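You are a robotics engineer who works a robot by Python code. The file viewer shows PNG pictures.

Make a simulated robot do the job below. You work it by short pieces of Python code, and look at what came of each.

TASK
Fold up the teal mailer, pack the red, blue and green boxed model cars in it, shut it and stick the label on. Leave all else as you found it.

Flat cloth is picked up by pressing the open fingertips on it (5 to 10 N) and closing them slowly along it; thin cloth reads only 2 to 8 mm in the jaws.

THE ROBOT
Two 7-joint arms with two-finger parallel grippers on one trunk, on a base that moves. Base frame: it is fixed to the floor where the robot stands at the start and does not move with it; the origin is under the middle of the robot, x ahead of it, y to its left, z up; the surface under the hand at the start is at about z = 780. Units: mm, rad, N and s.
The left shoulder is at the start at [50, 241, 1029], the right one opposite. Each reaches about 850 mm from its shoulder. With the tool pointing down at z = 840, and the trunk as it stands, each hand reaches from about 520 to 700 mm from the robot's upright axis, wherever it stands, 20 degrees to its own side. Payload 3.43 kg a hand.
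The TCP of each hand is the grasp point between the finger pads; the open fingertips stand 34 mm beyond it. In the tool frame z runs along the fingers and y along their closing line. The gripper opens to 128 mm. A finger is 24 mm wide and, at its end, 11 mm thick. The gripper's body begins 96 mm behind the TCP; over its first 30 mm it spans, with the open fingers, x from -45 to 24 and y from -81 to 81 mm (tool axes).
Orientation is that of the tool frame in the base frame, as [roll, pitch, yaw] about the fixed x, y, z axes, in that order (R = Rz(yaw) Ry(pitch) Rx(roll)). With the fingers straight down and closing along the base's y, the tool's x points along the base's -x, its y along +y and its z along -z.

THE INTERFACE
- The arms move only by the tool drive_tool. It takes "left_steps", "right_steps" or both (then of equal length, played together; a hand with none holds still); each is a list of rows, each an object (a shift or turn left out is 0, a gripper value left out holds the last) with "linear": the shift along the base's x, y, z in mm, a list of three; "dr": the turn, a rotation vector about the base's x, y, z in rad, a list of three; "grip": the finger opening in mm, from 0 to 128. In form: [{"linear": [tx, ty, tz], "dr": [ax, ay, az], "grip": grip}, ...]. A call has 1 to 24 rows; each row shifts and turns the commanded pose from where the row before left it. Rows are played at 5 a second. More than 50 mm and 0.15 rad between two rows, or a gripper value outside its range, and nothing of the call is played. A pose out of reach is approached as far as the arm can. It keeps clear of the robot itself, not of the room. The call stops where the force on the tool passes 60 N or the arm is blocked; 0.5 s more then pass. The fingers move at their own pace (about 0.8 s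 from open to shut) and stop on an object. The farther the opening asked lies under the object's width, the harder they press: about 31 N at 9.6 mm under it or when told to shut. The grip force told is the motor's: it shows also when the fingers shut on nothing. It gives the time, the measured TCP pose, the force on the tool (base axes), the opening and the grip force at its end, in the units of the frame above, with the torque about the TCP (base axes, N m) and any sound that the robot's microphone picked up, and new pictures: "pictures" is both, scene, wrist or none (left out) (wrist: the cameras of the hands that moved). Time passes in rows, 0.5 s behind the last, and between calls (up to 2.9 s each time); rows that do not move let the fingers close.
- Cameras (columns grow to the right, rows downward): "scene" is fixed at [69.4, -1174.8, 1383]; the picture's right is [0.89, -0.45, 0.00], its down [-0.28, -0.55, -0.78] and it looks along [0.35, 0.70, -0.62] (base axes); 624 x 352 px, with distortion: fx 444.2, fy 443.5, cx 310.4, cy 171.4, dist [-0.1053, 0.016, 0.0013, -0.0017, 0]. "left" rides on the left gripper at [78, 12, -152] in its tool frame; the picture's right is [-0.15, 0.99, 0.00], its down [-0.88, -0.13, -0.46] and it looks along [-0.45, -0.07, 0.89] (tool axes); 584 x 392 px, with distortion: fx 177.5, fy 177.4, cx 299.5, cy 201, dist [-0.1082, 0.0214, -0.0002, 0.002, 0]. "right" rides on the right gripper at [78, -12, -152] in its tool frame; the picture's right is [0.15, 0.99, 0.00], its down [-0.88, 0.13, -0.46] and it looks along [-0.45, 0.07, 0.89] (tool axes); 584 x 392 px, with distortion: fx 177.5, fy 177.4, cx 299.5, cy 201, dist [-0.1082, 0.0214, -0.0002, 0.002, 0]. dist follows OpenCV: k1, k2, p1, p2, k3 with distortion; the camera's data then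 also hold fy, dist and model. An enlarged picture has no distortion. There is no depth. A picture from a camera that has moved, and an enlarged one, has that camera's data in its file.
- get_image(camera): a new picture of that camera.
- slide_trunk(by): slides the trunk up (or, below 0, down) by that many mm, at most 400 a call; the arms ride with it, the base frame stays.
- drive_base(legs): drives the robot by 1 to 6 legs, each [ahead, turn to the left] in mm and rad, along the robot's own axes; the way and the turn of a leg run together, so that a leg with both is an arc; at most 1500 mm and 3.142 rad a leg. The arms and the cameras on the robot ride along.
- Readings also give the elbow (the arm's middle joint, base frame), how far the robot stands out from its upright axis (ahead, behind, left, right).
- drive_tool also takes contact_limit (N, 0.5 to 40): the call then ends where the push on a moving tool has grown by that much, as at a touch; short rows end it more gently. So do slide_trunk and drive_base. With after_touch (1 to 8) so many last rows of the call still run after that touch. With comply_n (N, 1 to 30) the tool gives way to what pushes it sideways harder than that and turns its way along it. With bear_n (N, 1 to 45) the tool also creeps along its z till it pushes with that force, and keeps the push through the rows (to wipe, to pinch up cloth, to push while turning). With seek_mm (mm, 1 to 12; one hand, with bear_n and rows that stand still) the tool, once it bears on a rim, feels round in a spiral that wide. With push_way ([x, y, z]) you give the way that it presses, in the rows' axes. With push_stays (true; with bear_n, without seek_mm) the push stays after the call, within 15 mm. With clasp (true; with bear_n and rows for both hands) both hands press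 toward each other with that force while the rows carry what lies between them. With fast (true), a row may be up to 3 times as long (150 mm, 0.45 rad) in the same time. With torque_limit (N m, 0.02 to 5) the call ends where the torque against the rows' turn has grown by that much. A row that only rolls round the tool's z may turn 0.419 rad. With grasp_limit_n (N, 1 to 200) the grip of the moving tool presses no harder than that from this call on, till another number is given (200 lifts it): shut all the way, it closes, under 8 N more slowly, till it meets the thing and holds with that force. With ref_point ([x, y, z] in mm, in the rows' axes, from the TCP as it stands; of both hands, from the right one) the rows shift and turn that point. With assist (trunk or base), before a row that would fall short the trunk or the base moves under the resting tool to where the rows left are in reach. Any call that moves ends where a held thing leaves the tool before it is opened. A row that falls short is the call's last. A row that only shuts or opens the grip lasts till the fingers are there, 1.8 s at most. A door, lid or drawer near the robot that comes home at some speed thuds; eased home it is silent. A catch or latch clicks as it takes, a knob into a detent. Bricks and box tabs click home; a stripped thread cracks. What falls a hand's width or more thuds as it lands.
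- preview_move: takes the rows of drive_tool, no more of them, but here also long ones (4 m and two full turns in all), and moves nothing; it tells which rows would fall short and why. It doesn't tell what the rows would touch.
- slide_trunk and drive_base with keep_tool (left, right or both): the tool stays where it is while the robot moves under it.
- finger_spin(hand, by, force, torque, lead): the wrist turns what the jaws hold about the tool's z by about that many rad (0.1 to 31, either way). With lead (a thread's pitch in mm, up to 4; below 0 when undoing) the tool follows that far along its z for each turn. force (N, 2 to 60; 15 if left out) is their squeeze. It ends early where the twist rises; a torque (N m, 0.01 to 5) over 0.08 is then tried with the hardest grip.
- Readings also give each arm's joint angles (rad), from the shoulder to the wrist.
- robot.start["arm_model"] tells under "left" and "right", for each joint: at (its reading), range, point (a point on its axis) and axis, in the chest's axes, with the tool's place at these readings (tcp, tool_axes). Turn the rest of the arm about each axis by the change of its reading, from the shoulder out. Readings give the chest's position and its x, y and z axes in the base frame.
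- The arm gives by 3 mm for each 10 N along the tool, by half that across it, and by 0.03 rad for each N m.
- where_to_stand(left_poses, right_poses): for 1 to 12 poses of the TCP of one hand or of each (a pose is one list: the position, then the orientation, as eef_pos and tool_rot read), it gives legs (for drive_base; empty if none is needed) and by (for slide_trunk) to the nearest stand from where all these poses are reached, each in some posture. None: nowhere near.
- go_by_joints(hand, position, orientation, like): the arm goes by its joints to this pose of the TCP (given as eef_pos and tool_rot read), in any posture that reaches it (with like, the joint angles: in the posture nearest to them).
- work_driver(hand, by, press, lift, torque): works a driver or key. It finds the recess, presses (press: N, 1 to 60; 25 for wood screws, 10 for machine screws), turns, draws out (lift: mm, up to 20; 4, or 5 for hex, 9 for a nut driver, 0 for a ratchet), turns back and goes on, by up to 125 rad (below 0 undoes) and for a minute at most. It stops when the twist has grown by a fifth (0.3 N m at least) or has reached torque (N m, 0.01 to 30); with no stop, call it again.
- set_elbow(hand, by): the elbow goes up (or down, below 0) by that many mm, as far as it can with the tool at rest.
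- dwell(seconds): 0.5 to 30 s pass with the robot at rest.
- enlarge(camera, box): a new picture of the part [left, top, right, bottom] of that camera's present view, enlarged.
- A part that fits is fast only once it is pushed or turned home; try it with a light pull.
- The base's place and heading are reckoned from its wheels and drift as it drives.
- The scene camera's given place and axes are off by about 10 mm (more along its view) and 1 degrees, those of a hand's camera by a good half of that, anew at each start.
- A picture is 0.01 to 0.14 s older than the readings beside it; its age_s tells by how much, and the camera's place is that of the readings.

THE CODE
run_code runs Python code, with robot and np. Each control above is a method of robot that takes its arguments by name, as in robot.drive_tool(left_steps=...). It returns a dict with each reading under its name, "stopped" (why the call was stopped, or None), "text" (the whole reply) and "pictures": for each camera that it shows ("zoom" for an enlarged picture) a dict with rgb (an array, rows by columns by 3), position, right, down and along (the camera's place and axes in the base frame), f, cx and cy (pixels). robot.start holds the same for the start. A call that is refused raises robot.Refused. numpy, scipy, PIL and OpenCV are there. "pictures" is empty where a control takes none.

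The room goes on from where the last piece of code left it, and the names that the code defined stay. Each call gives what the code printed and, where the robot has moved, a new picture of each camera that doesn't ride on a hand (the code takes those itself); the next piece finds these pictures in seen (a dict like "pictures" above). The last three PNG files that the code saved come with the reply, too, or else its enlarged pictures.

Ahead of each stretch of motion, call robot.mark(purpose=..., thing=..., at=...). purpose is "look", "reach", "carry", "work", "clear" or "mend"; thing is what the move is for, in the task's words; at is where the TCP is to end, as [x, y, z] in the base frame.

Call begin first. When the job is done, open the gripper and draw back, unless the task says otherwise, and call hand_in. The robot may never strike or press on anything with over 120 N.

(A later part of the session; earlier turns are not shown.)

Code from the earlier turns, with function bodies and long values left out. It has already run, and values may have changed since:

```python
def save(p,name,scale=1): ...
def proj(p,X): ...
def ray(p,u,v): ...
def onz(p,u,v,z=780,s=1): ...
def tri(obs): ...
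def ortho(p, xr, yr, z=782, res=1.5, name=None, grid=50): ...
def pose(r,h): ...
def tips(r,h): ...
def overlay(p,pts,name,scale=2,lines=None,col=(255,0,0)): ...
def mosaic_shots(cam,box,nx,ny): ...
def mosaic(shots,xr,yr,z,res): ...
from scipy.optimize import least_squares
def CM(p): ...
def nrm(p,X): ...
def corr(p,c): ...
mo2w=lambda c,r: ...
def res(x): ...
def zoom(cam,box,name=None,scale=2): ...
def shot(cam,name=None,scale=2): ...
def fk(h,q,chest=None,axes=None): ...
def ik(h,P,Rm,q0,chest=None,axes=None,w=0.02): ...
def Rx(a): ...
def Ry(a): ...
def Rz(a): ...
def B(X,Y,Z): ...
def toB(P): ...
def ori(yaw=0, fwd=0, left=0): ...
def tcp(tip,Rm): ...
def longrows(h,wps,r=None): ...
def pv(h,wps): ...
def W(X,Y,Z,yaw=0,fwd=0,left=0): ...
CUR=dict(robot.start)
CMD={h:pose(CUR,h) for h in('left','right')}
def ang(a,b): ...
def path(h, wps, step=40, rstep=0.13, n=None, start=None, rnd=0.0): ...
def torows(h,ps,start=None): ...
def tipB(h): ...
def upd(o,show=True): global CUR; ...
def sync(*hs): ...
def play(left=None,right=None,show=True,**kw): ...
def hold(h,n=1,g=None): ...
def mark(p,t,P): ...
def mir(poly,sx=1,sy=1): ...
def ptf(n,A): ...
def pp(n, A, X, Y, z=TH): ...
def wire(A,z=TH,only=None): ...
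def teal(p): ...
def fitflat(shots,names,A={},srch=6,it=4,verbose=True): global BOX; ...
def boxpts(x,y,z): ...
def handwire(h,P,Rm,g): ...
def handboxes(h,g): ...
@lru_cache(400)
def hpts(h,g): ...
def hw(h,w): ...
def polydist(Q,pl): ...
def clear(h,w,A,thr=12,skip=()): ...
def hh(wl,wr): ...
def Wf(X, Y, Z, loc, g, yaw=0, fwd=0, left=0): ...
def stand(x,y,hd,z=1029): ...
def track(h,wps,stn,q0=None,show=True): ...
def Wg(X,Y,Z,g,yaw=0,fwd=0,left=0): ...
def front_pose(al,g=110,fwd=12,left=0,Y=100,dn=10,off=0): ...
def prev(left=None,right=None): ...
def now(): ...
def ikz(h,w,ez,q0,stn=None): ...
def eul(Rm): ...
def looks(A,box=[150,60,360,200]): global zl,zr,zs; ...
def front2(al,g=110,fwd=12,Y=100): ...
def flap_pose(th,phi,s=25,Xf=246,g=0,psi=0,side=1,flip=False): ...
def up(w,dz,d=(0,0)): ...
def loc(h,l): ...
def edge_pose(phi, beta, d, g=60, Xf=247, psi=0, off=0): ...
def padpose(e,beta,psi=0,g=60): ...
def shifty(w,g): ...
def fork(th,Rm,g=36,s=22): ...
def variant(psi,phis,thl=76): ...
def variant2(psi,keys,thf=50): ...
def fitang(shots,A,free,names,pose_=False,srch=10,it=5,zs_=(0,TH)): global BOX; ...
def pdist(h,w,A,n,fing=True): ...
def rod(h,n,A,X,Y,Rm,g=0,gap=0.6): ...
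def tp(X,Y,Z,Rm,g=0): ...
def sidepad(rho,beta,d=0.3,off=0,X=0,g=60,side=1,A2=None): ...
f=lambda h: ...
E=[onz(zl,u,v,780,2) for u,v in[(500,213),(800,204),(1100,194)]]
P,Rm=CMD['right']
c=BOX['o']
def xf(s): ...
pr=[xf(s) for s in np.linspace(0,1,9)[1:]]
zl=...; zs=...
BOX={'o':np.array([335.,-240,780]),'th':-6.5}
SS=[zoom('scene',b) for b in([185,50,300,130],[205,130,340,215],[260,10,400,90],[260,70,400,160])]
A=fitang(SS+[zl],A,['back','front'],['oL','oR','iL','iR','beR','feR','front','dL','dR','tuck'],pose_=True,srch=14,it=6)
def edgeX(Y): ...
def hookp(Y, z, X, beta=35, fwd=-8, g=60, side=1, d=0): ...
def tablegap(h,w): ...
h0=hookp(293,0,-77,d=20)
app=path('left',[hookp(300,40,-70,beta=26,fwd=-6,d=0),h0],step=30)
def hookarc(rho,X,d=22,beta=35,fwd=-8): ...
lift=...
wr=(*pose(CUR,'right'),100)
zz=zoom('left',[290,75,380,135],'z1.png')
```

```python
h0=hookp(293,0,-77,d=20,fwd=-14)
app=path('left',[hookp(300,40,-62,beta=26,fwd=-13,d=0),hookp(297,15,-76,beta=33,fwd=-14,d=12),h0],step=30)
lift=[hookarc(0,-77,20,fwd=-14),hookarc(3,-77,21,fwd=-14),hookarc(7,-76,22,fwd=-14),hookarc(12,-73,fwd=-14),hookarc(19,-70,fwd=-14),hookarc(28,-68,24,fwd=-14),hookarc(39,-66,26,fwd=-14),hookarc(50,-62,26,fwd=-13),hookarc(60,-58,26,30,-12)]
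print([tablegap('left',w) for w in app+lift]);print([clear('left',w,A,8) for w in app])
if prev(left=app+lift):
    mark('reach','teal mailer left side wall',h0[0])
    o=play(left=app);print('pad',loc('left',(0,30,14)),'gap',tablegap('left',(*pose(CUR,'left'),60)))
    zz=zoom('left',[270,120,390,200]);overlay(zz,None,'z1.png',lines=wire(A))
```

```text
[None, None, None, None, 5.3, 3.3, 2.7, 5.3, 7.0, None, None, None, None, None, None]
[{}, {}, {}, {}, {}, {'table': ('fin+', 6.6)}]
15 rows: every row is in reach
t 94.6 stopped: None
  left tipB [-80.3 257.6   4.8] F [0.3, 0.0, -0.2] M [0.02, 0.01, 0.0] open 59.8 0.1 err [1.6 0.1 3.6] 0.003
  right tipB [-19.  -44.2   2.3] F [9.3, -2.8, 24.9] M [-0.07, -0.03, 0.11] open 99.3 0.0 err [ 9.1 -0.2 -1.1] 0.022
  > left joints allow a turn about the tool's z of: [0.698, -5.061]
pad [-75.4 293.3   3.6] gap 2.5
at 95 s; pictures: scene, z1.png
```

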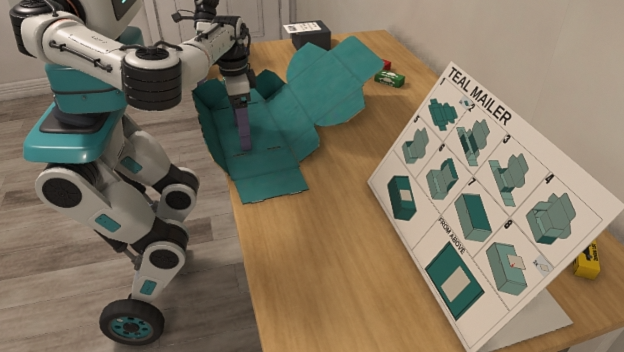

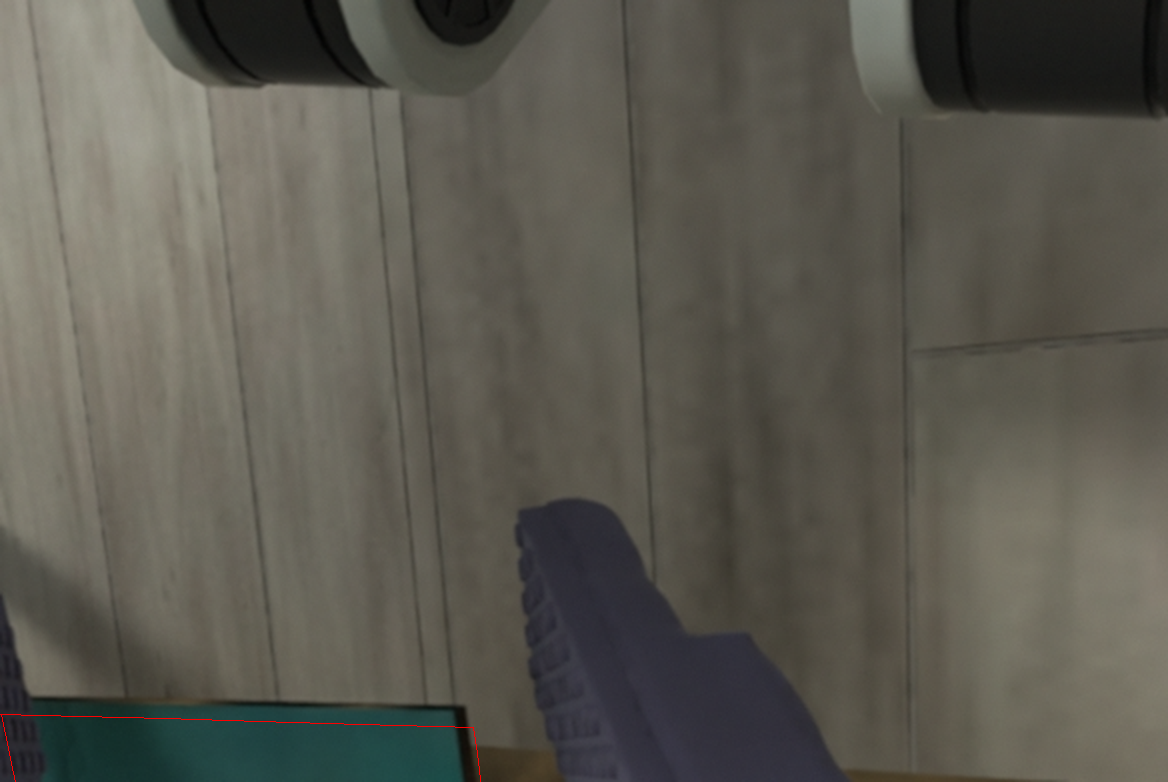

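```python
mark('work','teal mailer left side wall',lift[-1][0])
o=play(left=lift+[lift[-1]]*2)
A2={**A,'oL':58}
zl=shot('left');overlay(zl,None,'z1.png',lines=wire(A2));zs=zoom('scene',[150,20,400,200]);overlay(zs,None,'z2.png',lines=wire(A2,only=['oL','iL','sL']))
```

```text
t 96.9 stopped: None
  left tipB [-62.5 162.  135.3] F [-0.4, 0.2, -0.6] M [0.03, 0.02, 0.03] open 60.3 0.3 err [ 0.7 -2.3  0.4] 0.01
  right tipB [-19.4 -44.3   2.3] F [8.3, -1.2, 25.8] M [-0.11, -0.02, 0.08] open 99.3 0.0 err [ 8.7 -0.2 -1.1] 0.021
  > left_mean force: [0.22, 0.56, -0.12]
  > right_mean force: [8.44, -2.44, 25.0]
  > left joints allow a turn about the tool's z of: [1.396, -5.236]
at 97 s; pictures: scene, z1.png, z2.png
```

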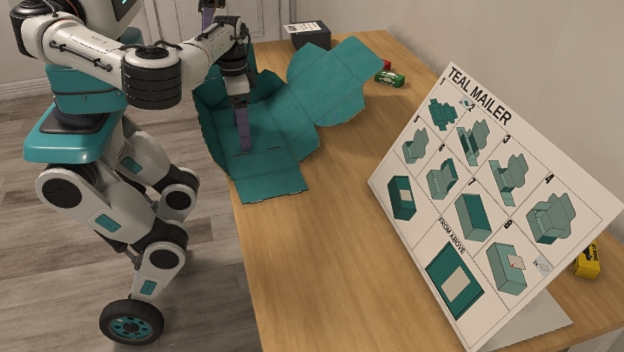

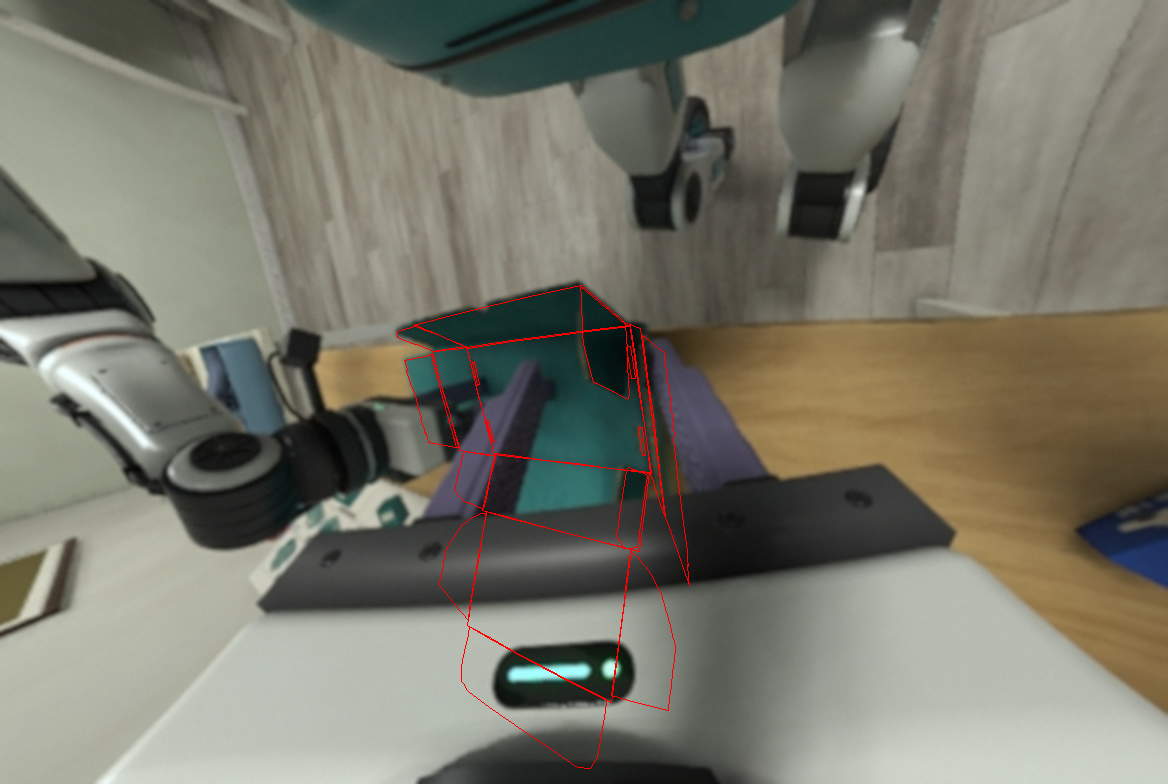

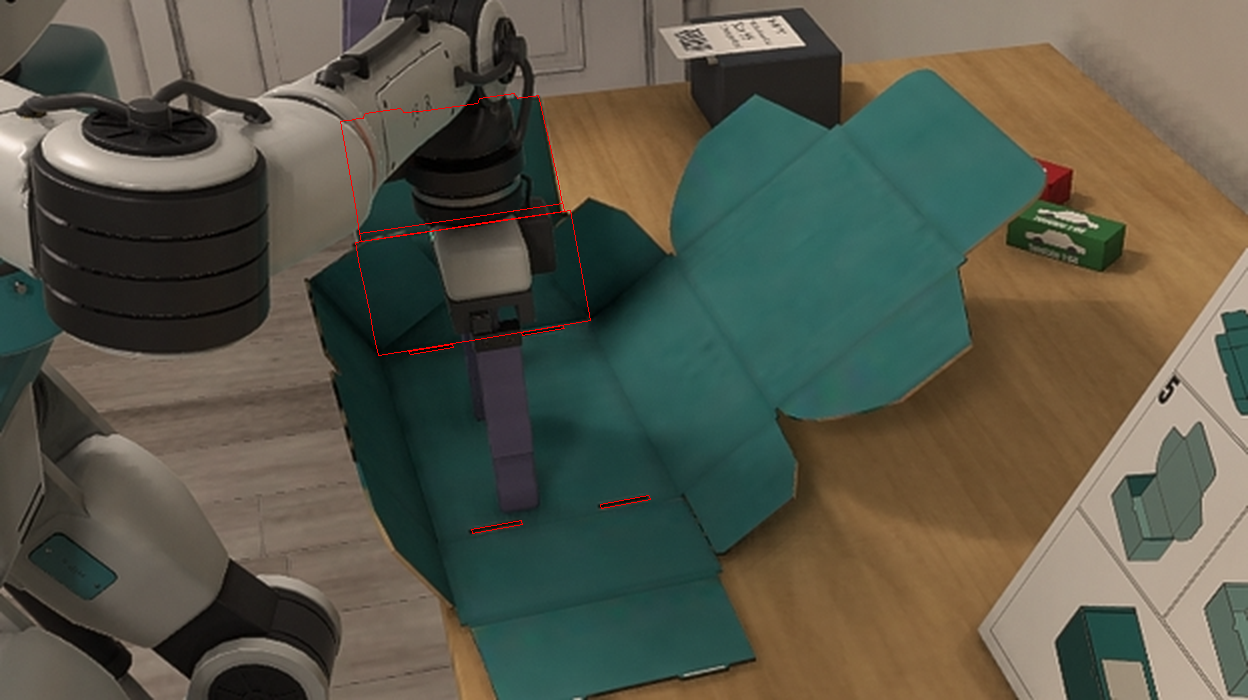

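```python
def unload(h):
    F=np.array(CUR[h+'_ft_force']);CMD[h]=(pose(CUR,h)[0]-0.54*F,CMD[h][1])
A.update(oL=60)
RBr=ori(yaw=15,left=40)
beR=[tp(160,-181,15,RBr),tp(138,-181,15,RBr)]
for e,th,s,r in[(14,36,40,58),(32,37,36,56),(52,37,32,55),(72,37,28,54),(92,37,26,54),(112,37,25,54),(132,36,24,54),(148,36,24,54),(162,35,24,54)]:
    A2={**A,'back':th,'beR':e};w=rod('right','beR',A2,76+s,-116.5-r,RBr);beR.append(w);print(e,toB(w[0]+34*w[1][:,2]),clear('right',w,A2,15,skip=('beR',)))
print([clear('right',w,A,15) for w in beR[:2]])
feR=[]
for e,th,s,r in[(0,60,38,58),(14,62,36,57),(32,64,34,56),(52,64,32,55),(72,64,30,54),(92,64,28,54),(112,63,26,54),(132,62,25,54),(148,62,25,54),(162,61,25,54)]:
    A2={**A,'front':th,'feR':e,'beR':80};Rm=ori(yaw=np.interp(e,[0,160],[45,25]),left=np.interp(e,[0,100],[12,32]),fwd=np.interp(e,[0,60],[-6,0]));w=rod('right','feR',A2,-76-s,-116.5-r,Rm,gap=5 if e==0 else .6);feR.append(w);print(e,toB(w[0]+34*w[1][:,2]),clear('right',w,A2,15,skip=('feR',)))
HL=Wg(0,38,3,100)
print([hh(HL,w)[0] for w in beR+feR],clear('left',HL,{**A,'back':92,'front':92},25))
unload('right');sync('left');P,Rm=CMD['left']
pl=path('left',[(P-38*Rm[:,2],Rm,64),Wg(-25,105,160,90,left=-12,fwd=-5),Wg(0,48,100,100),up(HL,5)],n=16)
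pr=path('right',[Wg(-19,-44,6,100),Wg(-5,-70,45,70,left=6),tp(60,-190,85,ori(yaw=8,left=25),20),tp(160,-225,50,RBr,0),beR[0]],n=16)
print([hh(a,b)[0] for a,b in zip(pl,pr)]);print([clear('left',w,A,10) for w in pl]);print([clear('right',w,A,10) for w in pr])
prev(left=pl,right=pr);prev(right=pr[3::4]+beR[1::2]+[tp(-60,-182,92,feR[0][1]),tp(-125,-182,90,feR[0][1])]+feR)
```

```text
14 [ 114.3 -178.8   16.8] {'table': ('tip-', 8.0)}
32 [  96.4 -173.9   34.1] {}
52 [  80.8 -161.6   48.2] {}
72 [  69.8 -145.2   56.2] {}
92 [  64.  -127.1   60.5] {}
112 [  63.3 -106.6   59.8] {}
132 [ 68.5 -86.7  52.6] {}
148 [ 73.8 -75.8  45.2] {}
162 [ 79.6 -68.8  38.1] {'back': ('tip-', 14.4)}
[{'table': ('tip-', 6.2)}, {'beR': ('tip+', 0.0), 'table': ('tip-', 6.2)}]
0 [-140.6 -174.5    8. ] {}
14 [-107.9 -179.5   25.2] {}
32 [ -80.8 -175.5   36.9] {}
52 [ -60.4 -163.6   44.6] {}
72 [ -47.9 -149.8   48.5] {}
92 [ -39.3 -130.    50.5] {}
112 [ -39.4 -106.8   49.2] {}
132 [-44.5 -90.2  46.5] {}
148 [-51.4 -78.6  42.8] {}
162 [-61.  -69.8  38.3] {}
[199, 185, 170, 155, 137, 118, 99, 80, 66, 62, 62, 151, 144, 139, 128, 111, 90, 68, 55, 49, 50] {'base': ('tip+', 0.2), 'feL': ('fin+', 20.4), 'beL': ('fin+', 20.4), 'oL': ('tip+', 19.6), 'table': ('tip+', 3.0)}
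[116, 142, 143, 153, 164, 176, 185, 199, 204, 203, 204, 213, 229, 234, 217, 200]
[{'iL': ('tip+', 0.0)}, {'iL': ('tip+', 4.6)}, {'iL': ('tip+', 0.3)}, {'iL': ('tip+', 6.7)}, {}, {}, {}, {}, {}, {}, {}, {}, {}, {}, {}, {'base': ('tip+', 5.2), 'table': ('tip+', 8.0)}]
[{'base': ('tip-', 7.0), 'table': ('tip-', 9.8)}, {}, {}, {}, {}, {}, {}, {}, {}, {}, {}, {}, {}, {}, {}, {'table': ('tip-', 6.2)}]
16 rows: right hand would fall short: row 13, 14 (row 13: the arm is stretched; short by 6.0 mm and 0.017 rad; no clear posture reaches the last pose from here; it does with the base 100.0 mm ahead and 0.0 to the left; it does with the tool turned by [-0.157, -0.157, -0.14] rad about the base axes; with assist the robot looks for a place from which the rows are in reach)
21 rows: right hand would fall short: row 4 (row 4: the arm is stretched; short by 22.0 mm and 0.035 rad; another posture of the arm reaches the last pose; with assist the robot looks for a place from which the rows are in reach)
at 97 s; pictures: scene
```

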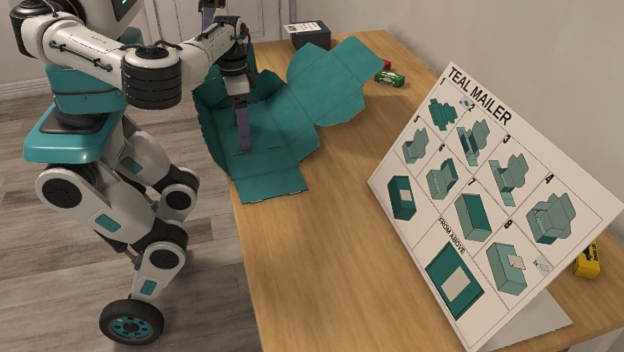

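```python
RBr=ori(yaw=15,left=36,fwd=6)
beR=[tp(156,-181,15,RBr),tp(136,-181,15,RBr)]
for e,th,s,r in[(14,36,40,58),(32,37,36,56),(52,37,32,55),(72,37,28,54),(92,37,26,54),(112,37,25,54),(132,36,24,54),(148,36,24,54),(162,35,24,54)]:
    A2={**A,'back':th,'beR':e};beR.append(rod('right','beR',A2,76+s,-116.5-r,RBr))
print([toB(w[0]+34*w[1][:,2]).round().tolist() for w in beR],[clear('right',w,A,15) for w in beR[:2]])
pl=path('left',[(P-48*Rm[:,2],Rm,64),Wg(-25,105,170,90,left=-12,fwd=-5),Wg(0,48,100,100),up(HL,5)],n=14)
pr=path('right',[Wg(-19,-44,6,100),Wg(-5,-70,45,70,left=6),tp(60,-190,80,ori(yaw=8,left=22,fwd=4),20),tp(152,-212,48,ori(yaw=15,left=31,fwd=8),0),beR[0]],n=14)
print([clear('left',w,A,10) for w in pl]);print([clear('right',w,A,10) for w in pr]);print(max(np.linalg.norm(a[0]-b[0]) for p in(pl,pr) for a,b in zip(p[1:],p)))
if prev(left=pl,right=pr):
    mark('reach','teal mailer right back ear',beR[0][0])
    o=play(left=pl,right=pr)
    SS=[zoom('scene',b) for b in([170,40,300,130],[195,130,340,215],[260,10,400,90],[260,70,400,160])]
    A=fitang(SS,{**A,'oL':45},['back','front','oL'],['oR','iR','beR','feR','front','dL','dR','tuck','iL'],pose_=True,srch=10,it=5)
    zs=zoom('scene',[150,20,400,200]);overlay(zs,None,'z2.png',lines=wire(A));overlay(shot('left'),None,'z1.png',lines=wire(A))
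```

```text
[[156.0, -181.0, 15.0], [136.0, -181.0, 15.0], [116.0, -180.0, 14.0], [98.0, -175.0, 32.0], [81.0, -162.0, 48.0], [70.0, -145.0, 56.0], [64.0, -127.0, 60.0], [63.0, -107.0, 60.0], [68.0, -87.0, 53.0], [75.0, -75.0, 44.0], [81.0, -68.0, 37.0]] [{'beR': ('tip+', 10.6), 'table': ('tip-', 6.2)}, {'beR': ('tip+', 0.0), 'table': ('tip-', 6.2)}]
[{'iL': ('tip+', 0.0)}, {}, {'iL': ('tip+', 7.7)}, {}, {}, {}, {}, {}, {}, {}, {}, {}, {}, {'base': ('tip+', 5.2), 'table': ('tip+', 8.0)}]
[{'base': ('tip-', 7.9)}, {}, {}, {}, {}, {}, {}, {}, {}, {}, {}, {}, {}, {'table': ('tip-', 6.2)}]
25.801338563607576
14 rows: every row is in reach
t 100.2 stopped: None
  left tipB [-0.2 38.9  6.5] F [0.0, -0.2, 1.2] M [-0.01, 0.02, 0.0] open 99.7 0.1 err [ 0.1  1.2 -1.5] 0.009
  right tipB [ 154.1 -181.3   17.4] F [-0.1, -0.5, 0.0] M [-0.04, -0.02, -0.01] open 0.4 21.3 err [-1.8 -0.   2.4] 0.004
  > left joints allow a turn about the tool's z of: [1.571, -4.538]
  > right joints allow a turn about the tool's z of: [3.491, -2.443]
41 pts med 0.37 {'front': 71.9, 'back': 36.0, 'dL': 21.7, 'lid': -1.8, 'tuck': 2.9, 'dR': 1.0, 'beL': 80.0, 'feL': 80.0, 'oL': 48.2} {'o': array([ 320.4, -248.9,  780. ]), 'th': np.float64(-2.951723034341442)}
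at 100 s; pictures: scene, z2.png, z1.png
```

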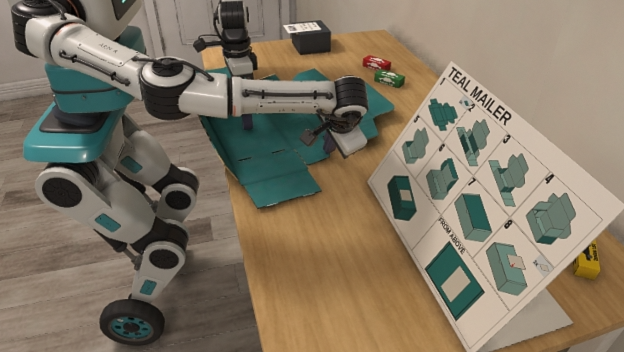

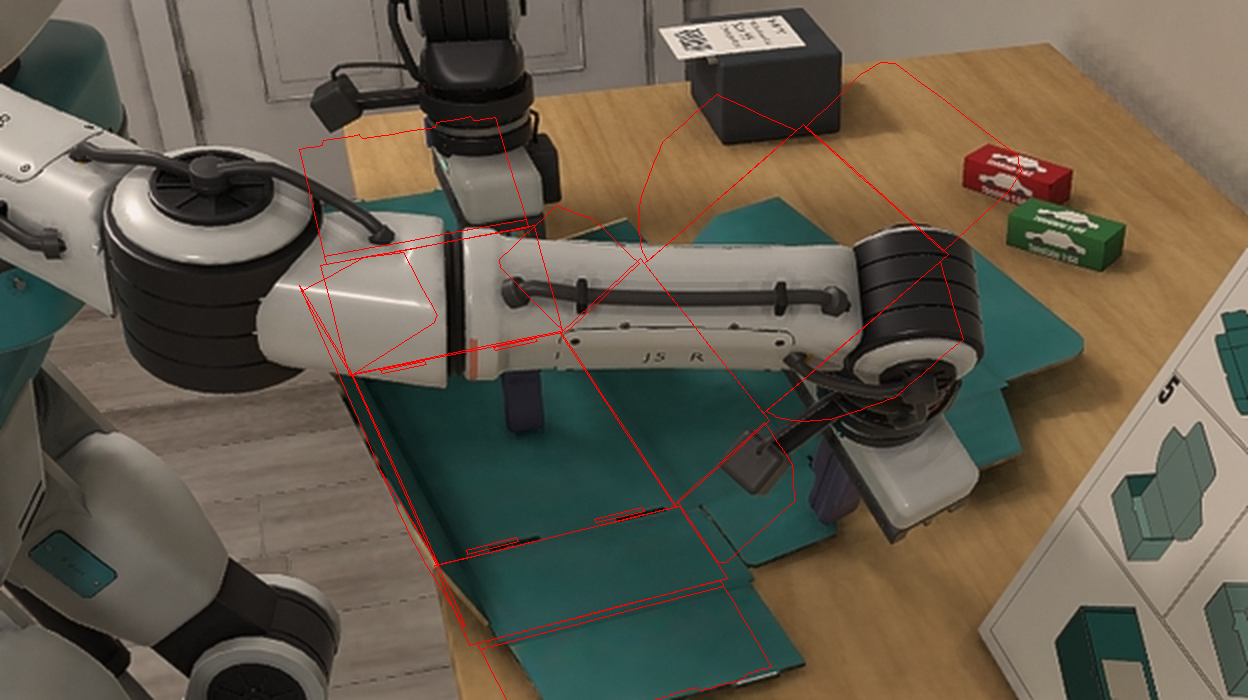

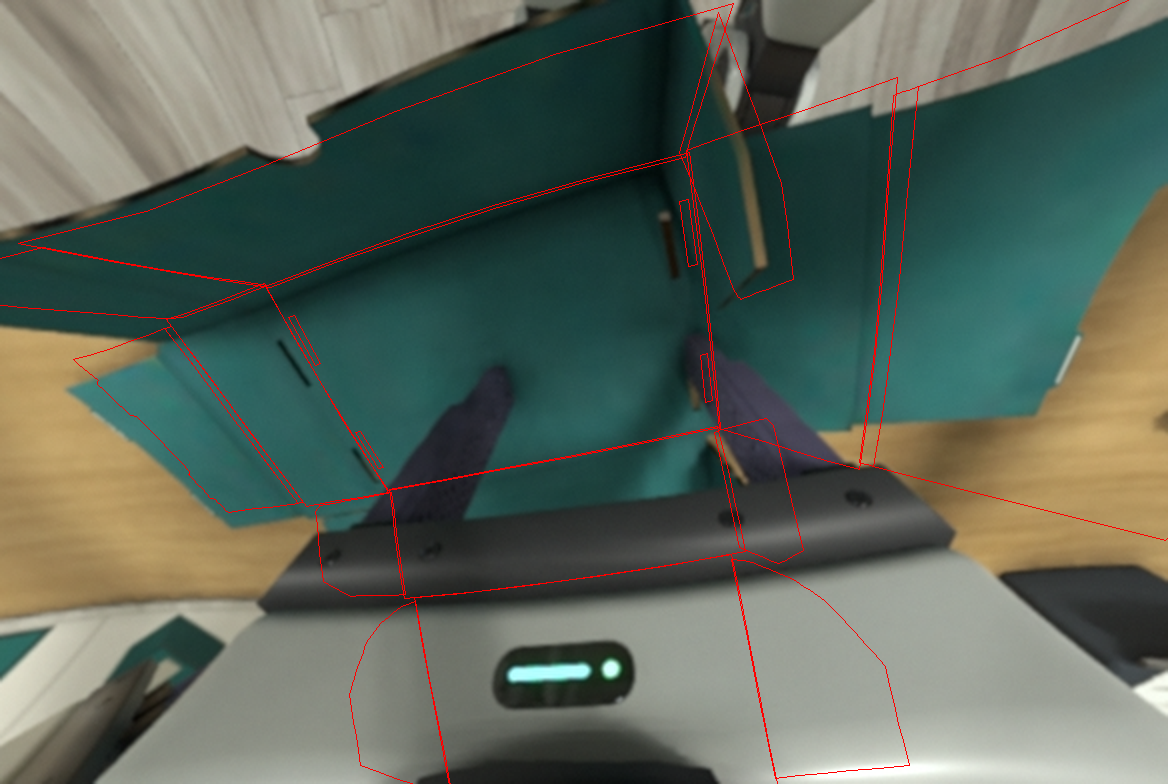

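```python
zl=shot('left');zr=shot('right')
sl=[onz(zl,u,v,783,2) for u,v in[(295,363),(363,467),(670,247)]];print(sl)
d=sl[1]-sl[0];c=(sl[0]+sl[2])/2
th=np.degrees(np.arctan2(*(sl[2]-sl[0])[[1,0]]))-90;print(th)
BOX={'o':np.r_[(c+Rz(th)@[40.5,0,0])[:2],780],'th':th};print(BOX)
A.update(back=2,front=60,oL=25,lid=-2,tuck=0)
SS=[zoom('scene',b) for b in([170,40,300,130],[195,130,340,215],[260,40,400,110],[300,70,410,160])]
A=fitang(SS+[zl,zr],A,['back','front','oL','iL','dL'],['oR','iR','beR','feR','front','dL','dR','tuck','iL','oL'],pose_=True,srch=12,it=6)
overlay(zs,None,'z2.png',lines=wire(A));overlay(zl,None,'z1.png',lines=wire(A));overlay(zr,None,'z3.png',lines=wire(A))
print(tipB('left'),tipB('right'))
```

```text
[array([ 283.8, -376.6,  783. ]), array([ 366. , -378.6,  783. ]), array([ 289.4, -143.1,  783. ])]
-1.3817485854021498
{'o': array([ 327.1, -260.8,  780. ]), 'th': np.float64(-1.3817485854021498)}
281 pts med 0.21 {'front': 60.0, 'back': 7.6, 'dL': 19.3, 'lid': -2.0, 'tuck': 0.0, 'dR': 1.0, 'beL': 80.0, 'feL': 80.0, 'oL': 18.6, 'iL': 4.4} {'o': array([ 327.6, -258.3,  780. ]), 'th': np.float64(-1.1054640377089475)}
[12.9 62.2  6.5] [ 143.8 -172.7   17.4]
at 100 s; pictures: z2.png, z1.png, z3.png
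```

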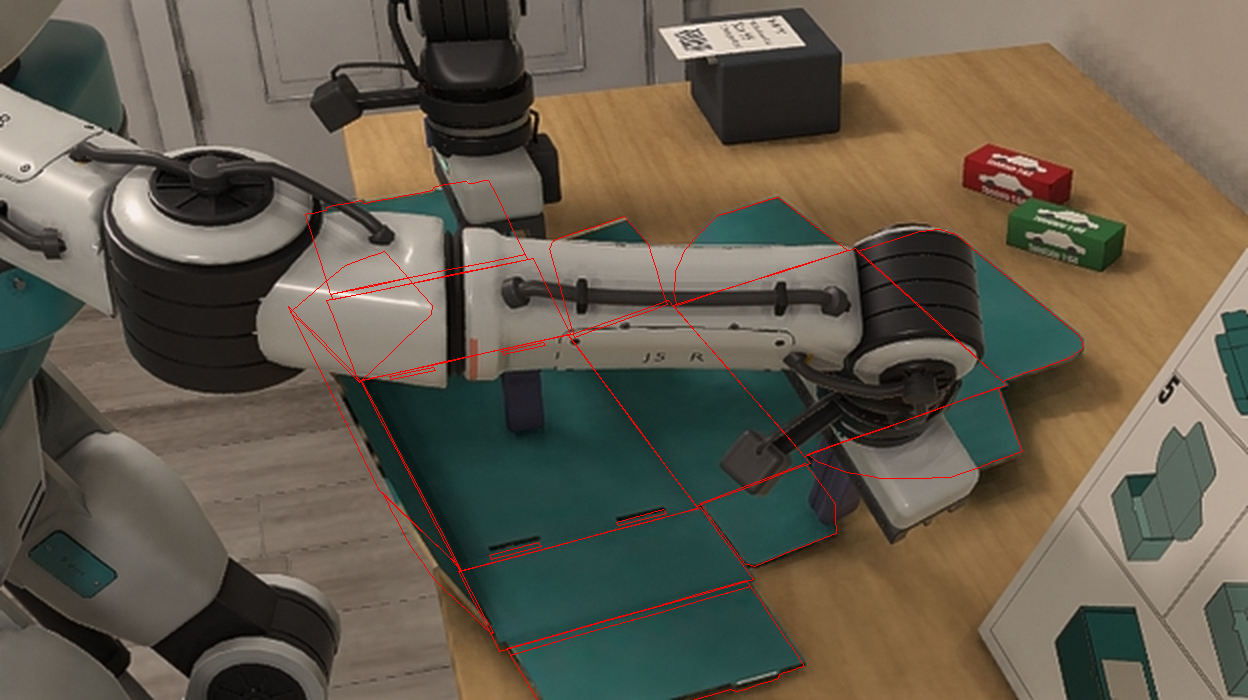

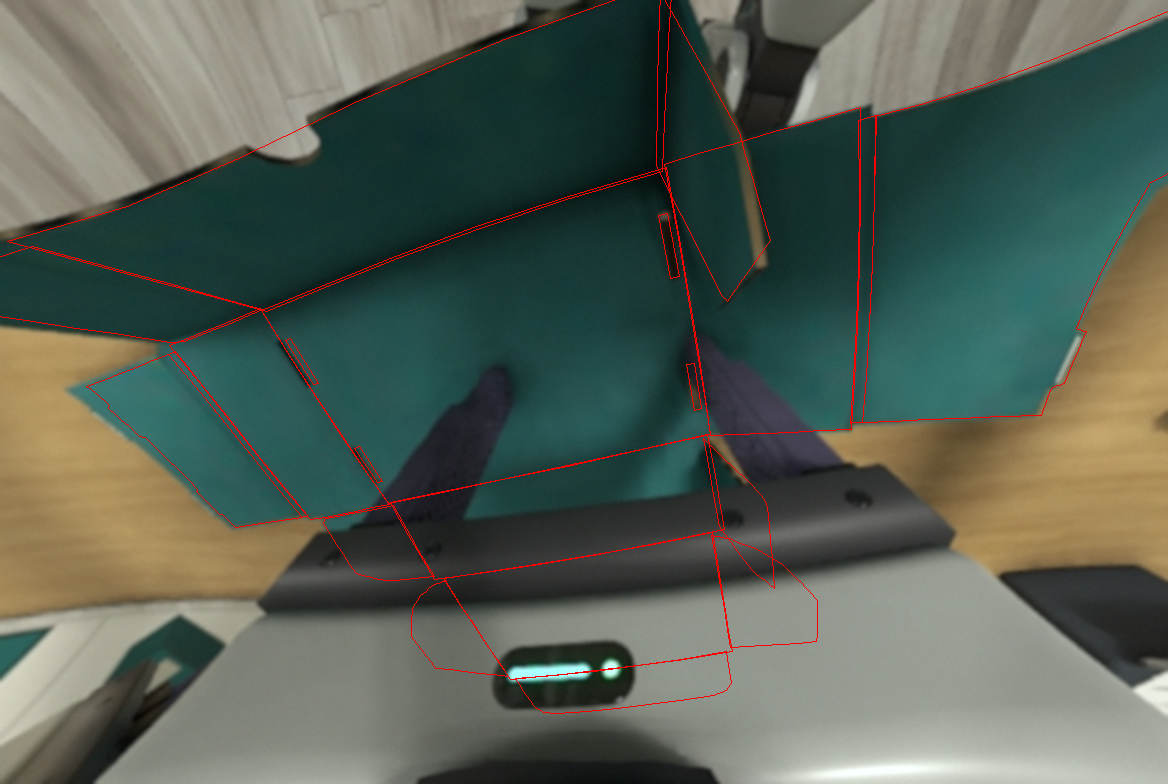

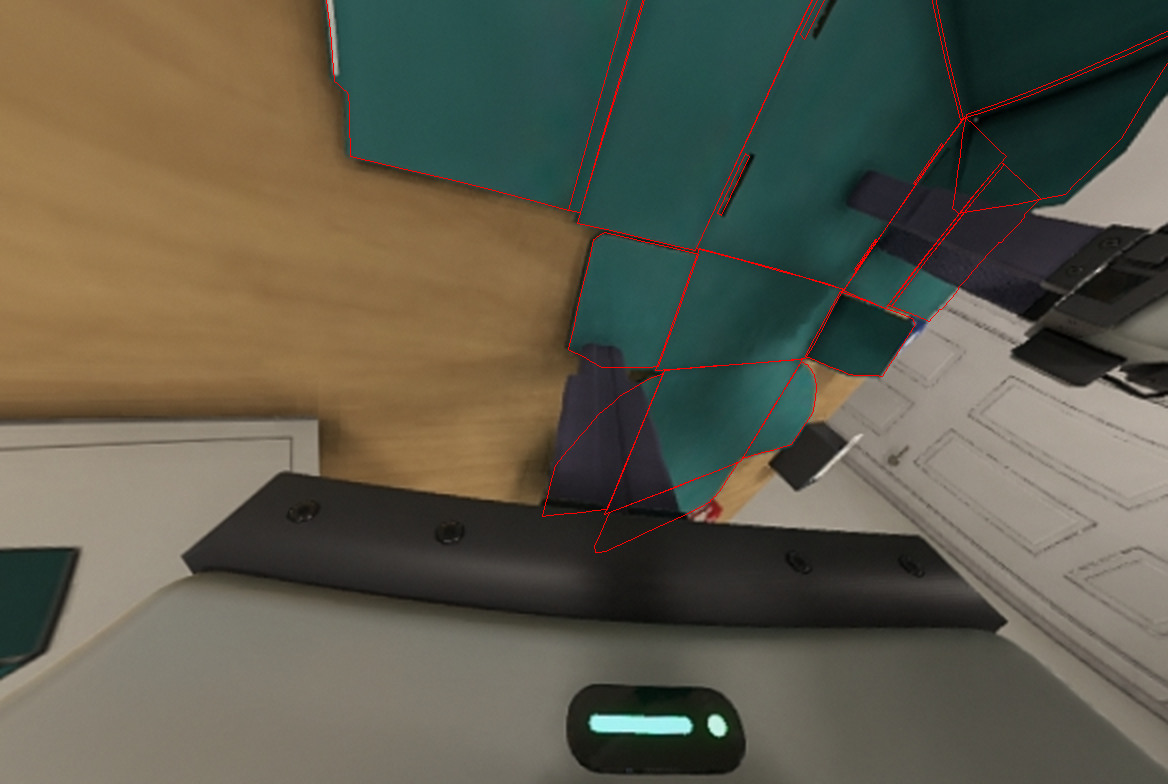

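```python
ex=Rz(BOX['th'])[:,0];ey=Rz(BOX['th'])[:,1]
sync();HL=Wg(5,38,3,100)
wr0=hookp(-204,38,124,beta=14,fwd=0,side=-1)
P,Rm=CMD['right']
pr=path('right',[(P+[0,-12,18],Rm,0),wr0],n=5)
pl=path('left',[up(HL,4)],n=5)
print([clear('right',w,A,10) for w in pr],[round(float(ang(a[1],b[1])),2) for a,b in zip(pr[1:],pr)])
if prev(left=pl,right=pr):
    mark('mend','teal mailer right back ear',wr0[0])
    o=play(left=pl,right=pr,grasp_limit_n=20)
    o=play(left=[HL]*3,bear_n=22,push_stays=True)
    zl=shot('left');zr=shot('right')
    SS=[zoom('scene',b) for b in([170,40,300,130],[195,130,340,215],[260,40,400,110],[300,70,410,160])]
    A=fitang(SS+[zl,zr],A,['back','front','oL','iL','dL'],['oR','iR','beR','feR','front','dL','dR','tuck','iL','oL'],pose_=True,srch=12,it=6)
    zs=zoom('scene',[150,20,400,200]);overlay(zs,None,'z2.png',lines=wire(A));overlay(zl,None,'z1.png',lines=wire(A));overlay(zr,None,'z3.png',lines=wire(A))
```

```text
[{}, {}, {}, {}, {}] [0.1, 0.1, 0.1, 0.1]
5 rows: every row is in reach
t 102.0 stopped: None
  left tipB [ 4.3 38.8  8.1] F [0.1, -0.3, 0.5] M [-0.01, -0.04, 0.01] open 99.8 0.1 err [-1.   0.8  1.1] 0.008
  right tipB [ 121.6 -175.    44.1] F [-0.4, -0.7, -0.7] M [-0.02, 0.01, 0.02] open 60.0 0.2 err [-2.7 -0.1 -1.1] 0.009
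  > left joints allow a turn about the tool's z of: [1.745, -4.189]
  > right joints allow a turn about the tool's z of: [2.967, -2.967]
t 103.0 stopped: None
  left tipB [ 4.3 39.4  2.8] F [0.7, 3.0, 23.3] M [0.19, 0.12, -0.02] open 99.7 0.0 err [-1.   1.5 -0.2] 0.008
  right tipB [ 119.7 -174.2   45.3] F [-0.6, 0.3, 0.9] M [-0.02, 0.03, -0.01] open 60.0 0.1 err [-4.6  0.7  0.1] 0.01
  > left_mean force: [-1.16, 2.74, 21.72]
  > right_mean force: [0.32, 0.18, 0.13]
  > left joints allow a turn about the tool's z of: [1.745, -4.189]
386 pts med 0.4 {'front': 62.1, 'back': 14.6, 'dL': 17.3, 'lid': -2.0, 'tuck': 0.0, 'dR': 1.0, 'beL': 80.0, 'feL': 80.0, 'oL': 18.8, 'iL': 0.6} {'o': array([ 326.9, -260.5,  780. ]), 'th': np.float64(-0.8925077707418576)}
at 103 s; pictures: scene, z2.png, z1.png, z3.png
```

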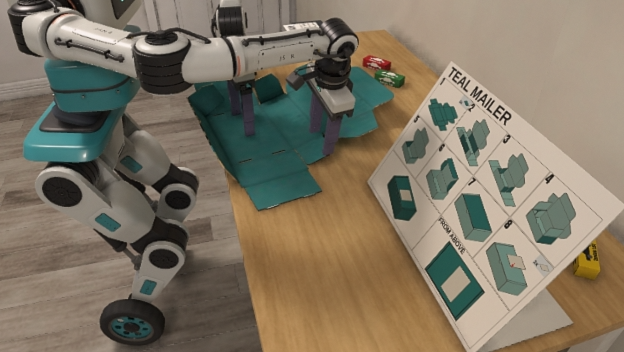

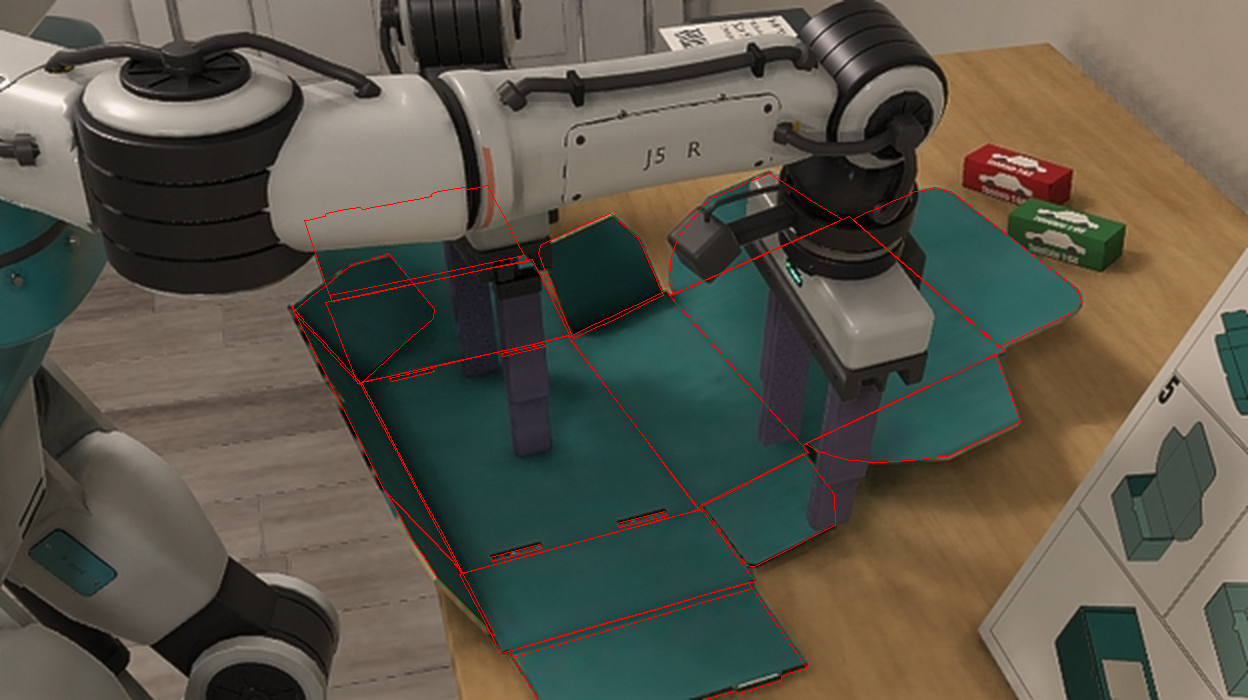

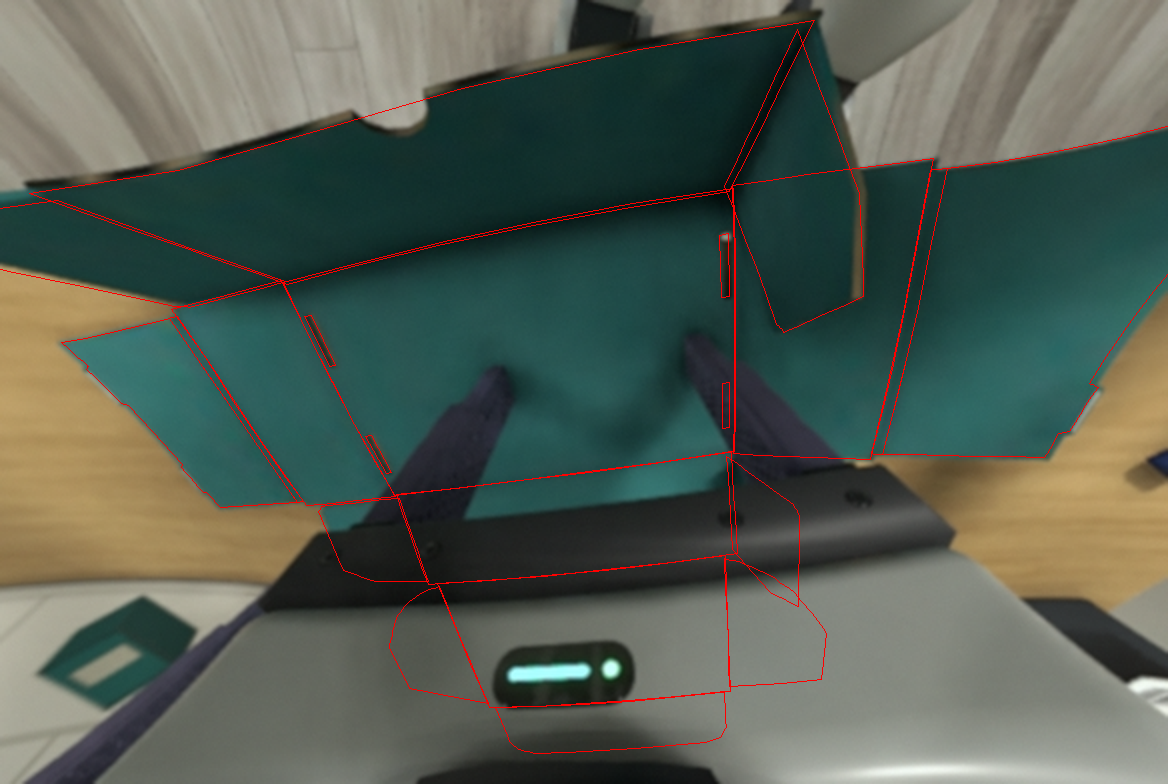

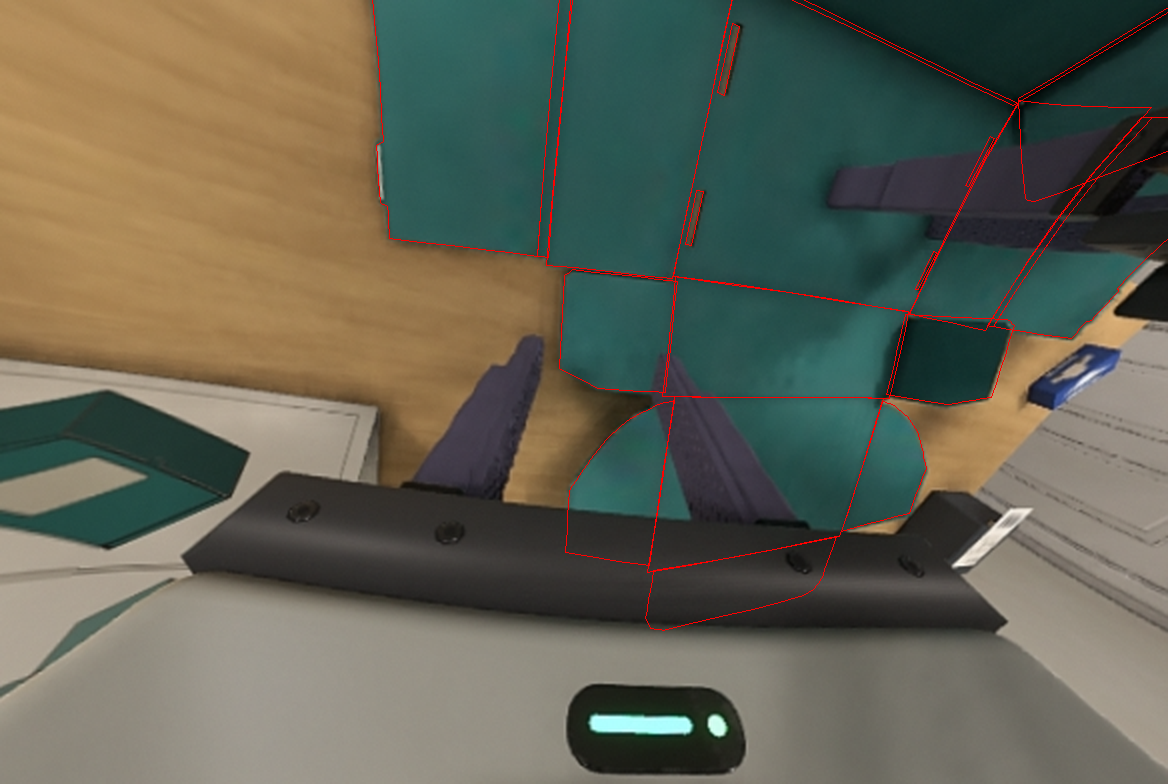

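```python
ex=Rz(BOX['th'])[:,0];ey=Rz(BOX['th'])[:,1];sync('right')
def earpad(eps,th,beta,d,g,s=50,off=0):
    A2={'back':th,'beR':eps}
    if d is None: e=pp('beR',A2,76+s,-116.5-56,0);d=0
    else: e=pp('beR',A2,76+s,-189.5,0)
    return hookp(e[1]-off,e[2],e[0]+(3 if eps<30 else 0),beta=beta,fwd=0,g=g,side=-1,d=d)
e0=earpad(0,14.6,15,8,60,off=4)
ear=[earpad(0,14.6,15,8,60,off=-1),earpad(6,14.6,18,9,60,off=-1.5),earpad(16,14.6,24,12,60),earpad(32,14.6,30,15,60),earpad(50,14.6,32,17,60,s=46)]+[earpad(e,t,32,None,60,s=s) for e,t,s in[(70,14,42),(90,14,38),(110,13,36),(130,12,35),(148,10,35),(162,9,35)]]
app=path('right',[e0],step=18)
wl=(*pose(CUR,'left'),100)
print([clear('right',w,A,8) for w in app+ear[:1]]);print([hh(wl,w)[0] for w in ear]);print(clear('right',ear[-1],{**A,'back':12,'beR':160},12))
if prev(right=app+ear):
    mark('reach','teal mailer right back ear',e0[0])
    o=play(right=app,show=False);print('pad edge',loc('right',(0,-30,34)),'want',toB(e0[0]+e0[1]@[0,-30,34]))
    dz=pose(CUR,'right')[0]-e0[0];print(dz)
```

```text
[{'beR': ('tip-', 7.9)}, {'back': ('tip+', 6.2), 'beR': ('tip+', 0.9), 'table': ('tip-', 2.1)}, {'back': ('tip+', 3.7), 'beR': ('tip-', 0.0), 'table': ('tip-', 2.1)}]
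[127, 131, 131, 120, 104, 89, 74, 66, 57, 56, 59]
{'back': ('tip-', 7.2), 'beR': ('tip-', 0.0)}
13 rows: every row is in reach
pad edge [ 128.4 -193.     4.5] want [ 127.7 -191.4    4.9]
[ 0.8 -1.5 -0.4]
at 104 s; pictures: scene
```

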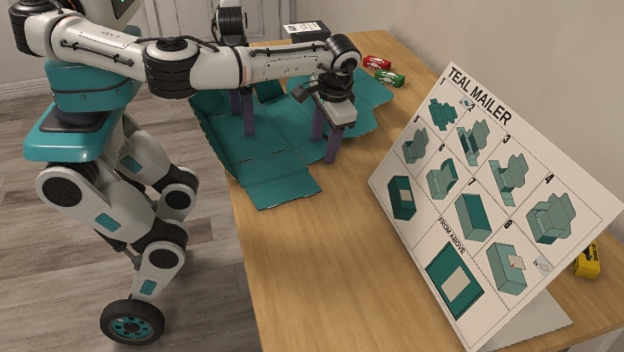

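```python
ear=[(w[0]+1.5*ey,w[1],w[2]) for w in ear]
mark('work','teal mailer right back ear',ear[-1][0])
o=play(right=ear+[ear[-1]]*2)
A2={**A,'back':9,'beR':160}
zs=zoom('scene',[200,50,400,200]);overlay(zs,None,'z2.png',lines=wire(A2,only=['back','beR','lid']));overlay(shot('right'),None,'z3.png',lines=wire(A2))
```

```text
t 107.0 stopped: None
  left tipB [ 5.  41.5  2.8] F [-0.8, 1.7, 21.7] M [0.17, 0.13, 0.0] open 99.7 0.0 err [0. 0. 0.] 0.0
  right tipB [112.3 -37.8  39.4] F [0.3, -0.1, 0.0] M [-0.01, -0.01, -0.03] open 60.0 0.1 err [ 4.8 -1.1 -1.7] 0.005
  > left_mean force: [-0.74, 1.9, 21.16]
  > right_mean force: [0.26, -0.54, 0.63]
  > right joints allow a turn about the tool's z of: [2.967, -3.142]
at 107 s; pictures: scene, z2.png, z3.png
```

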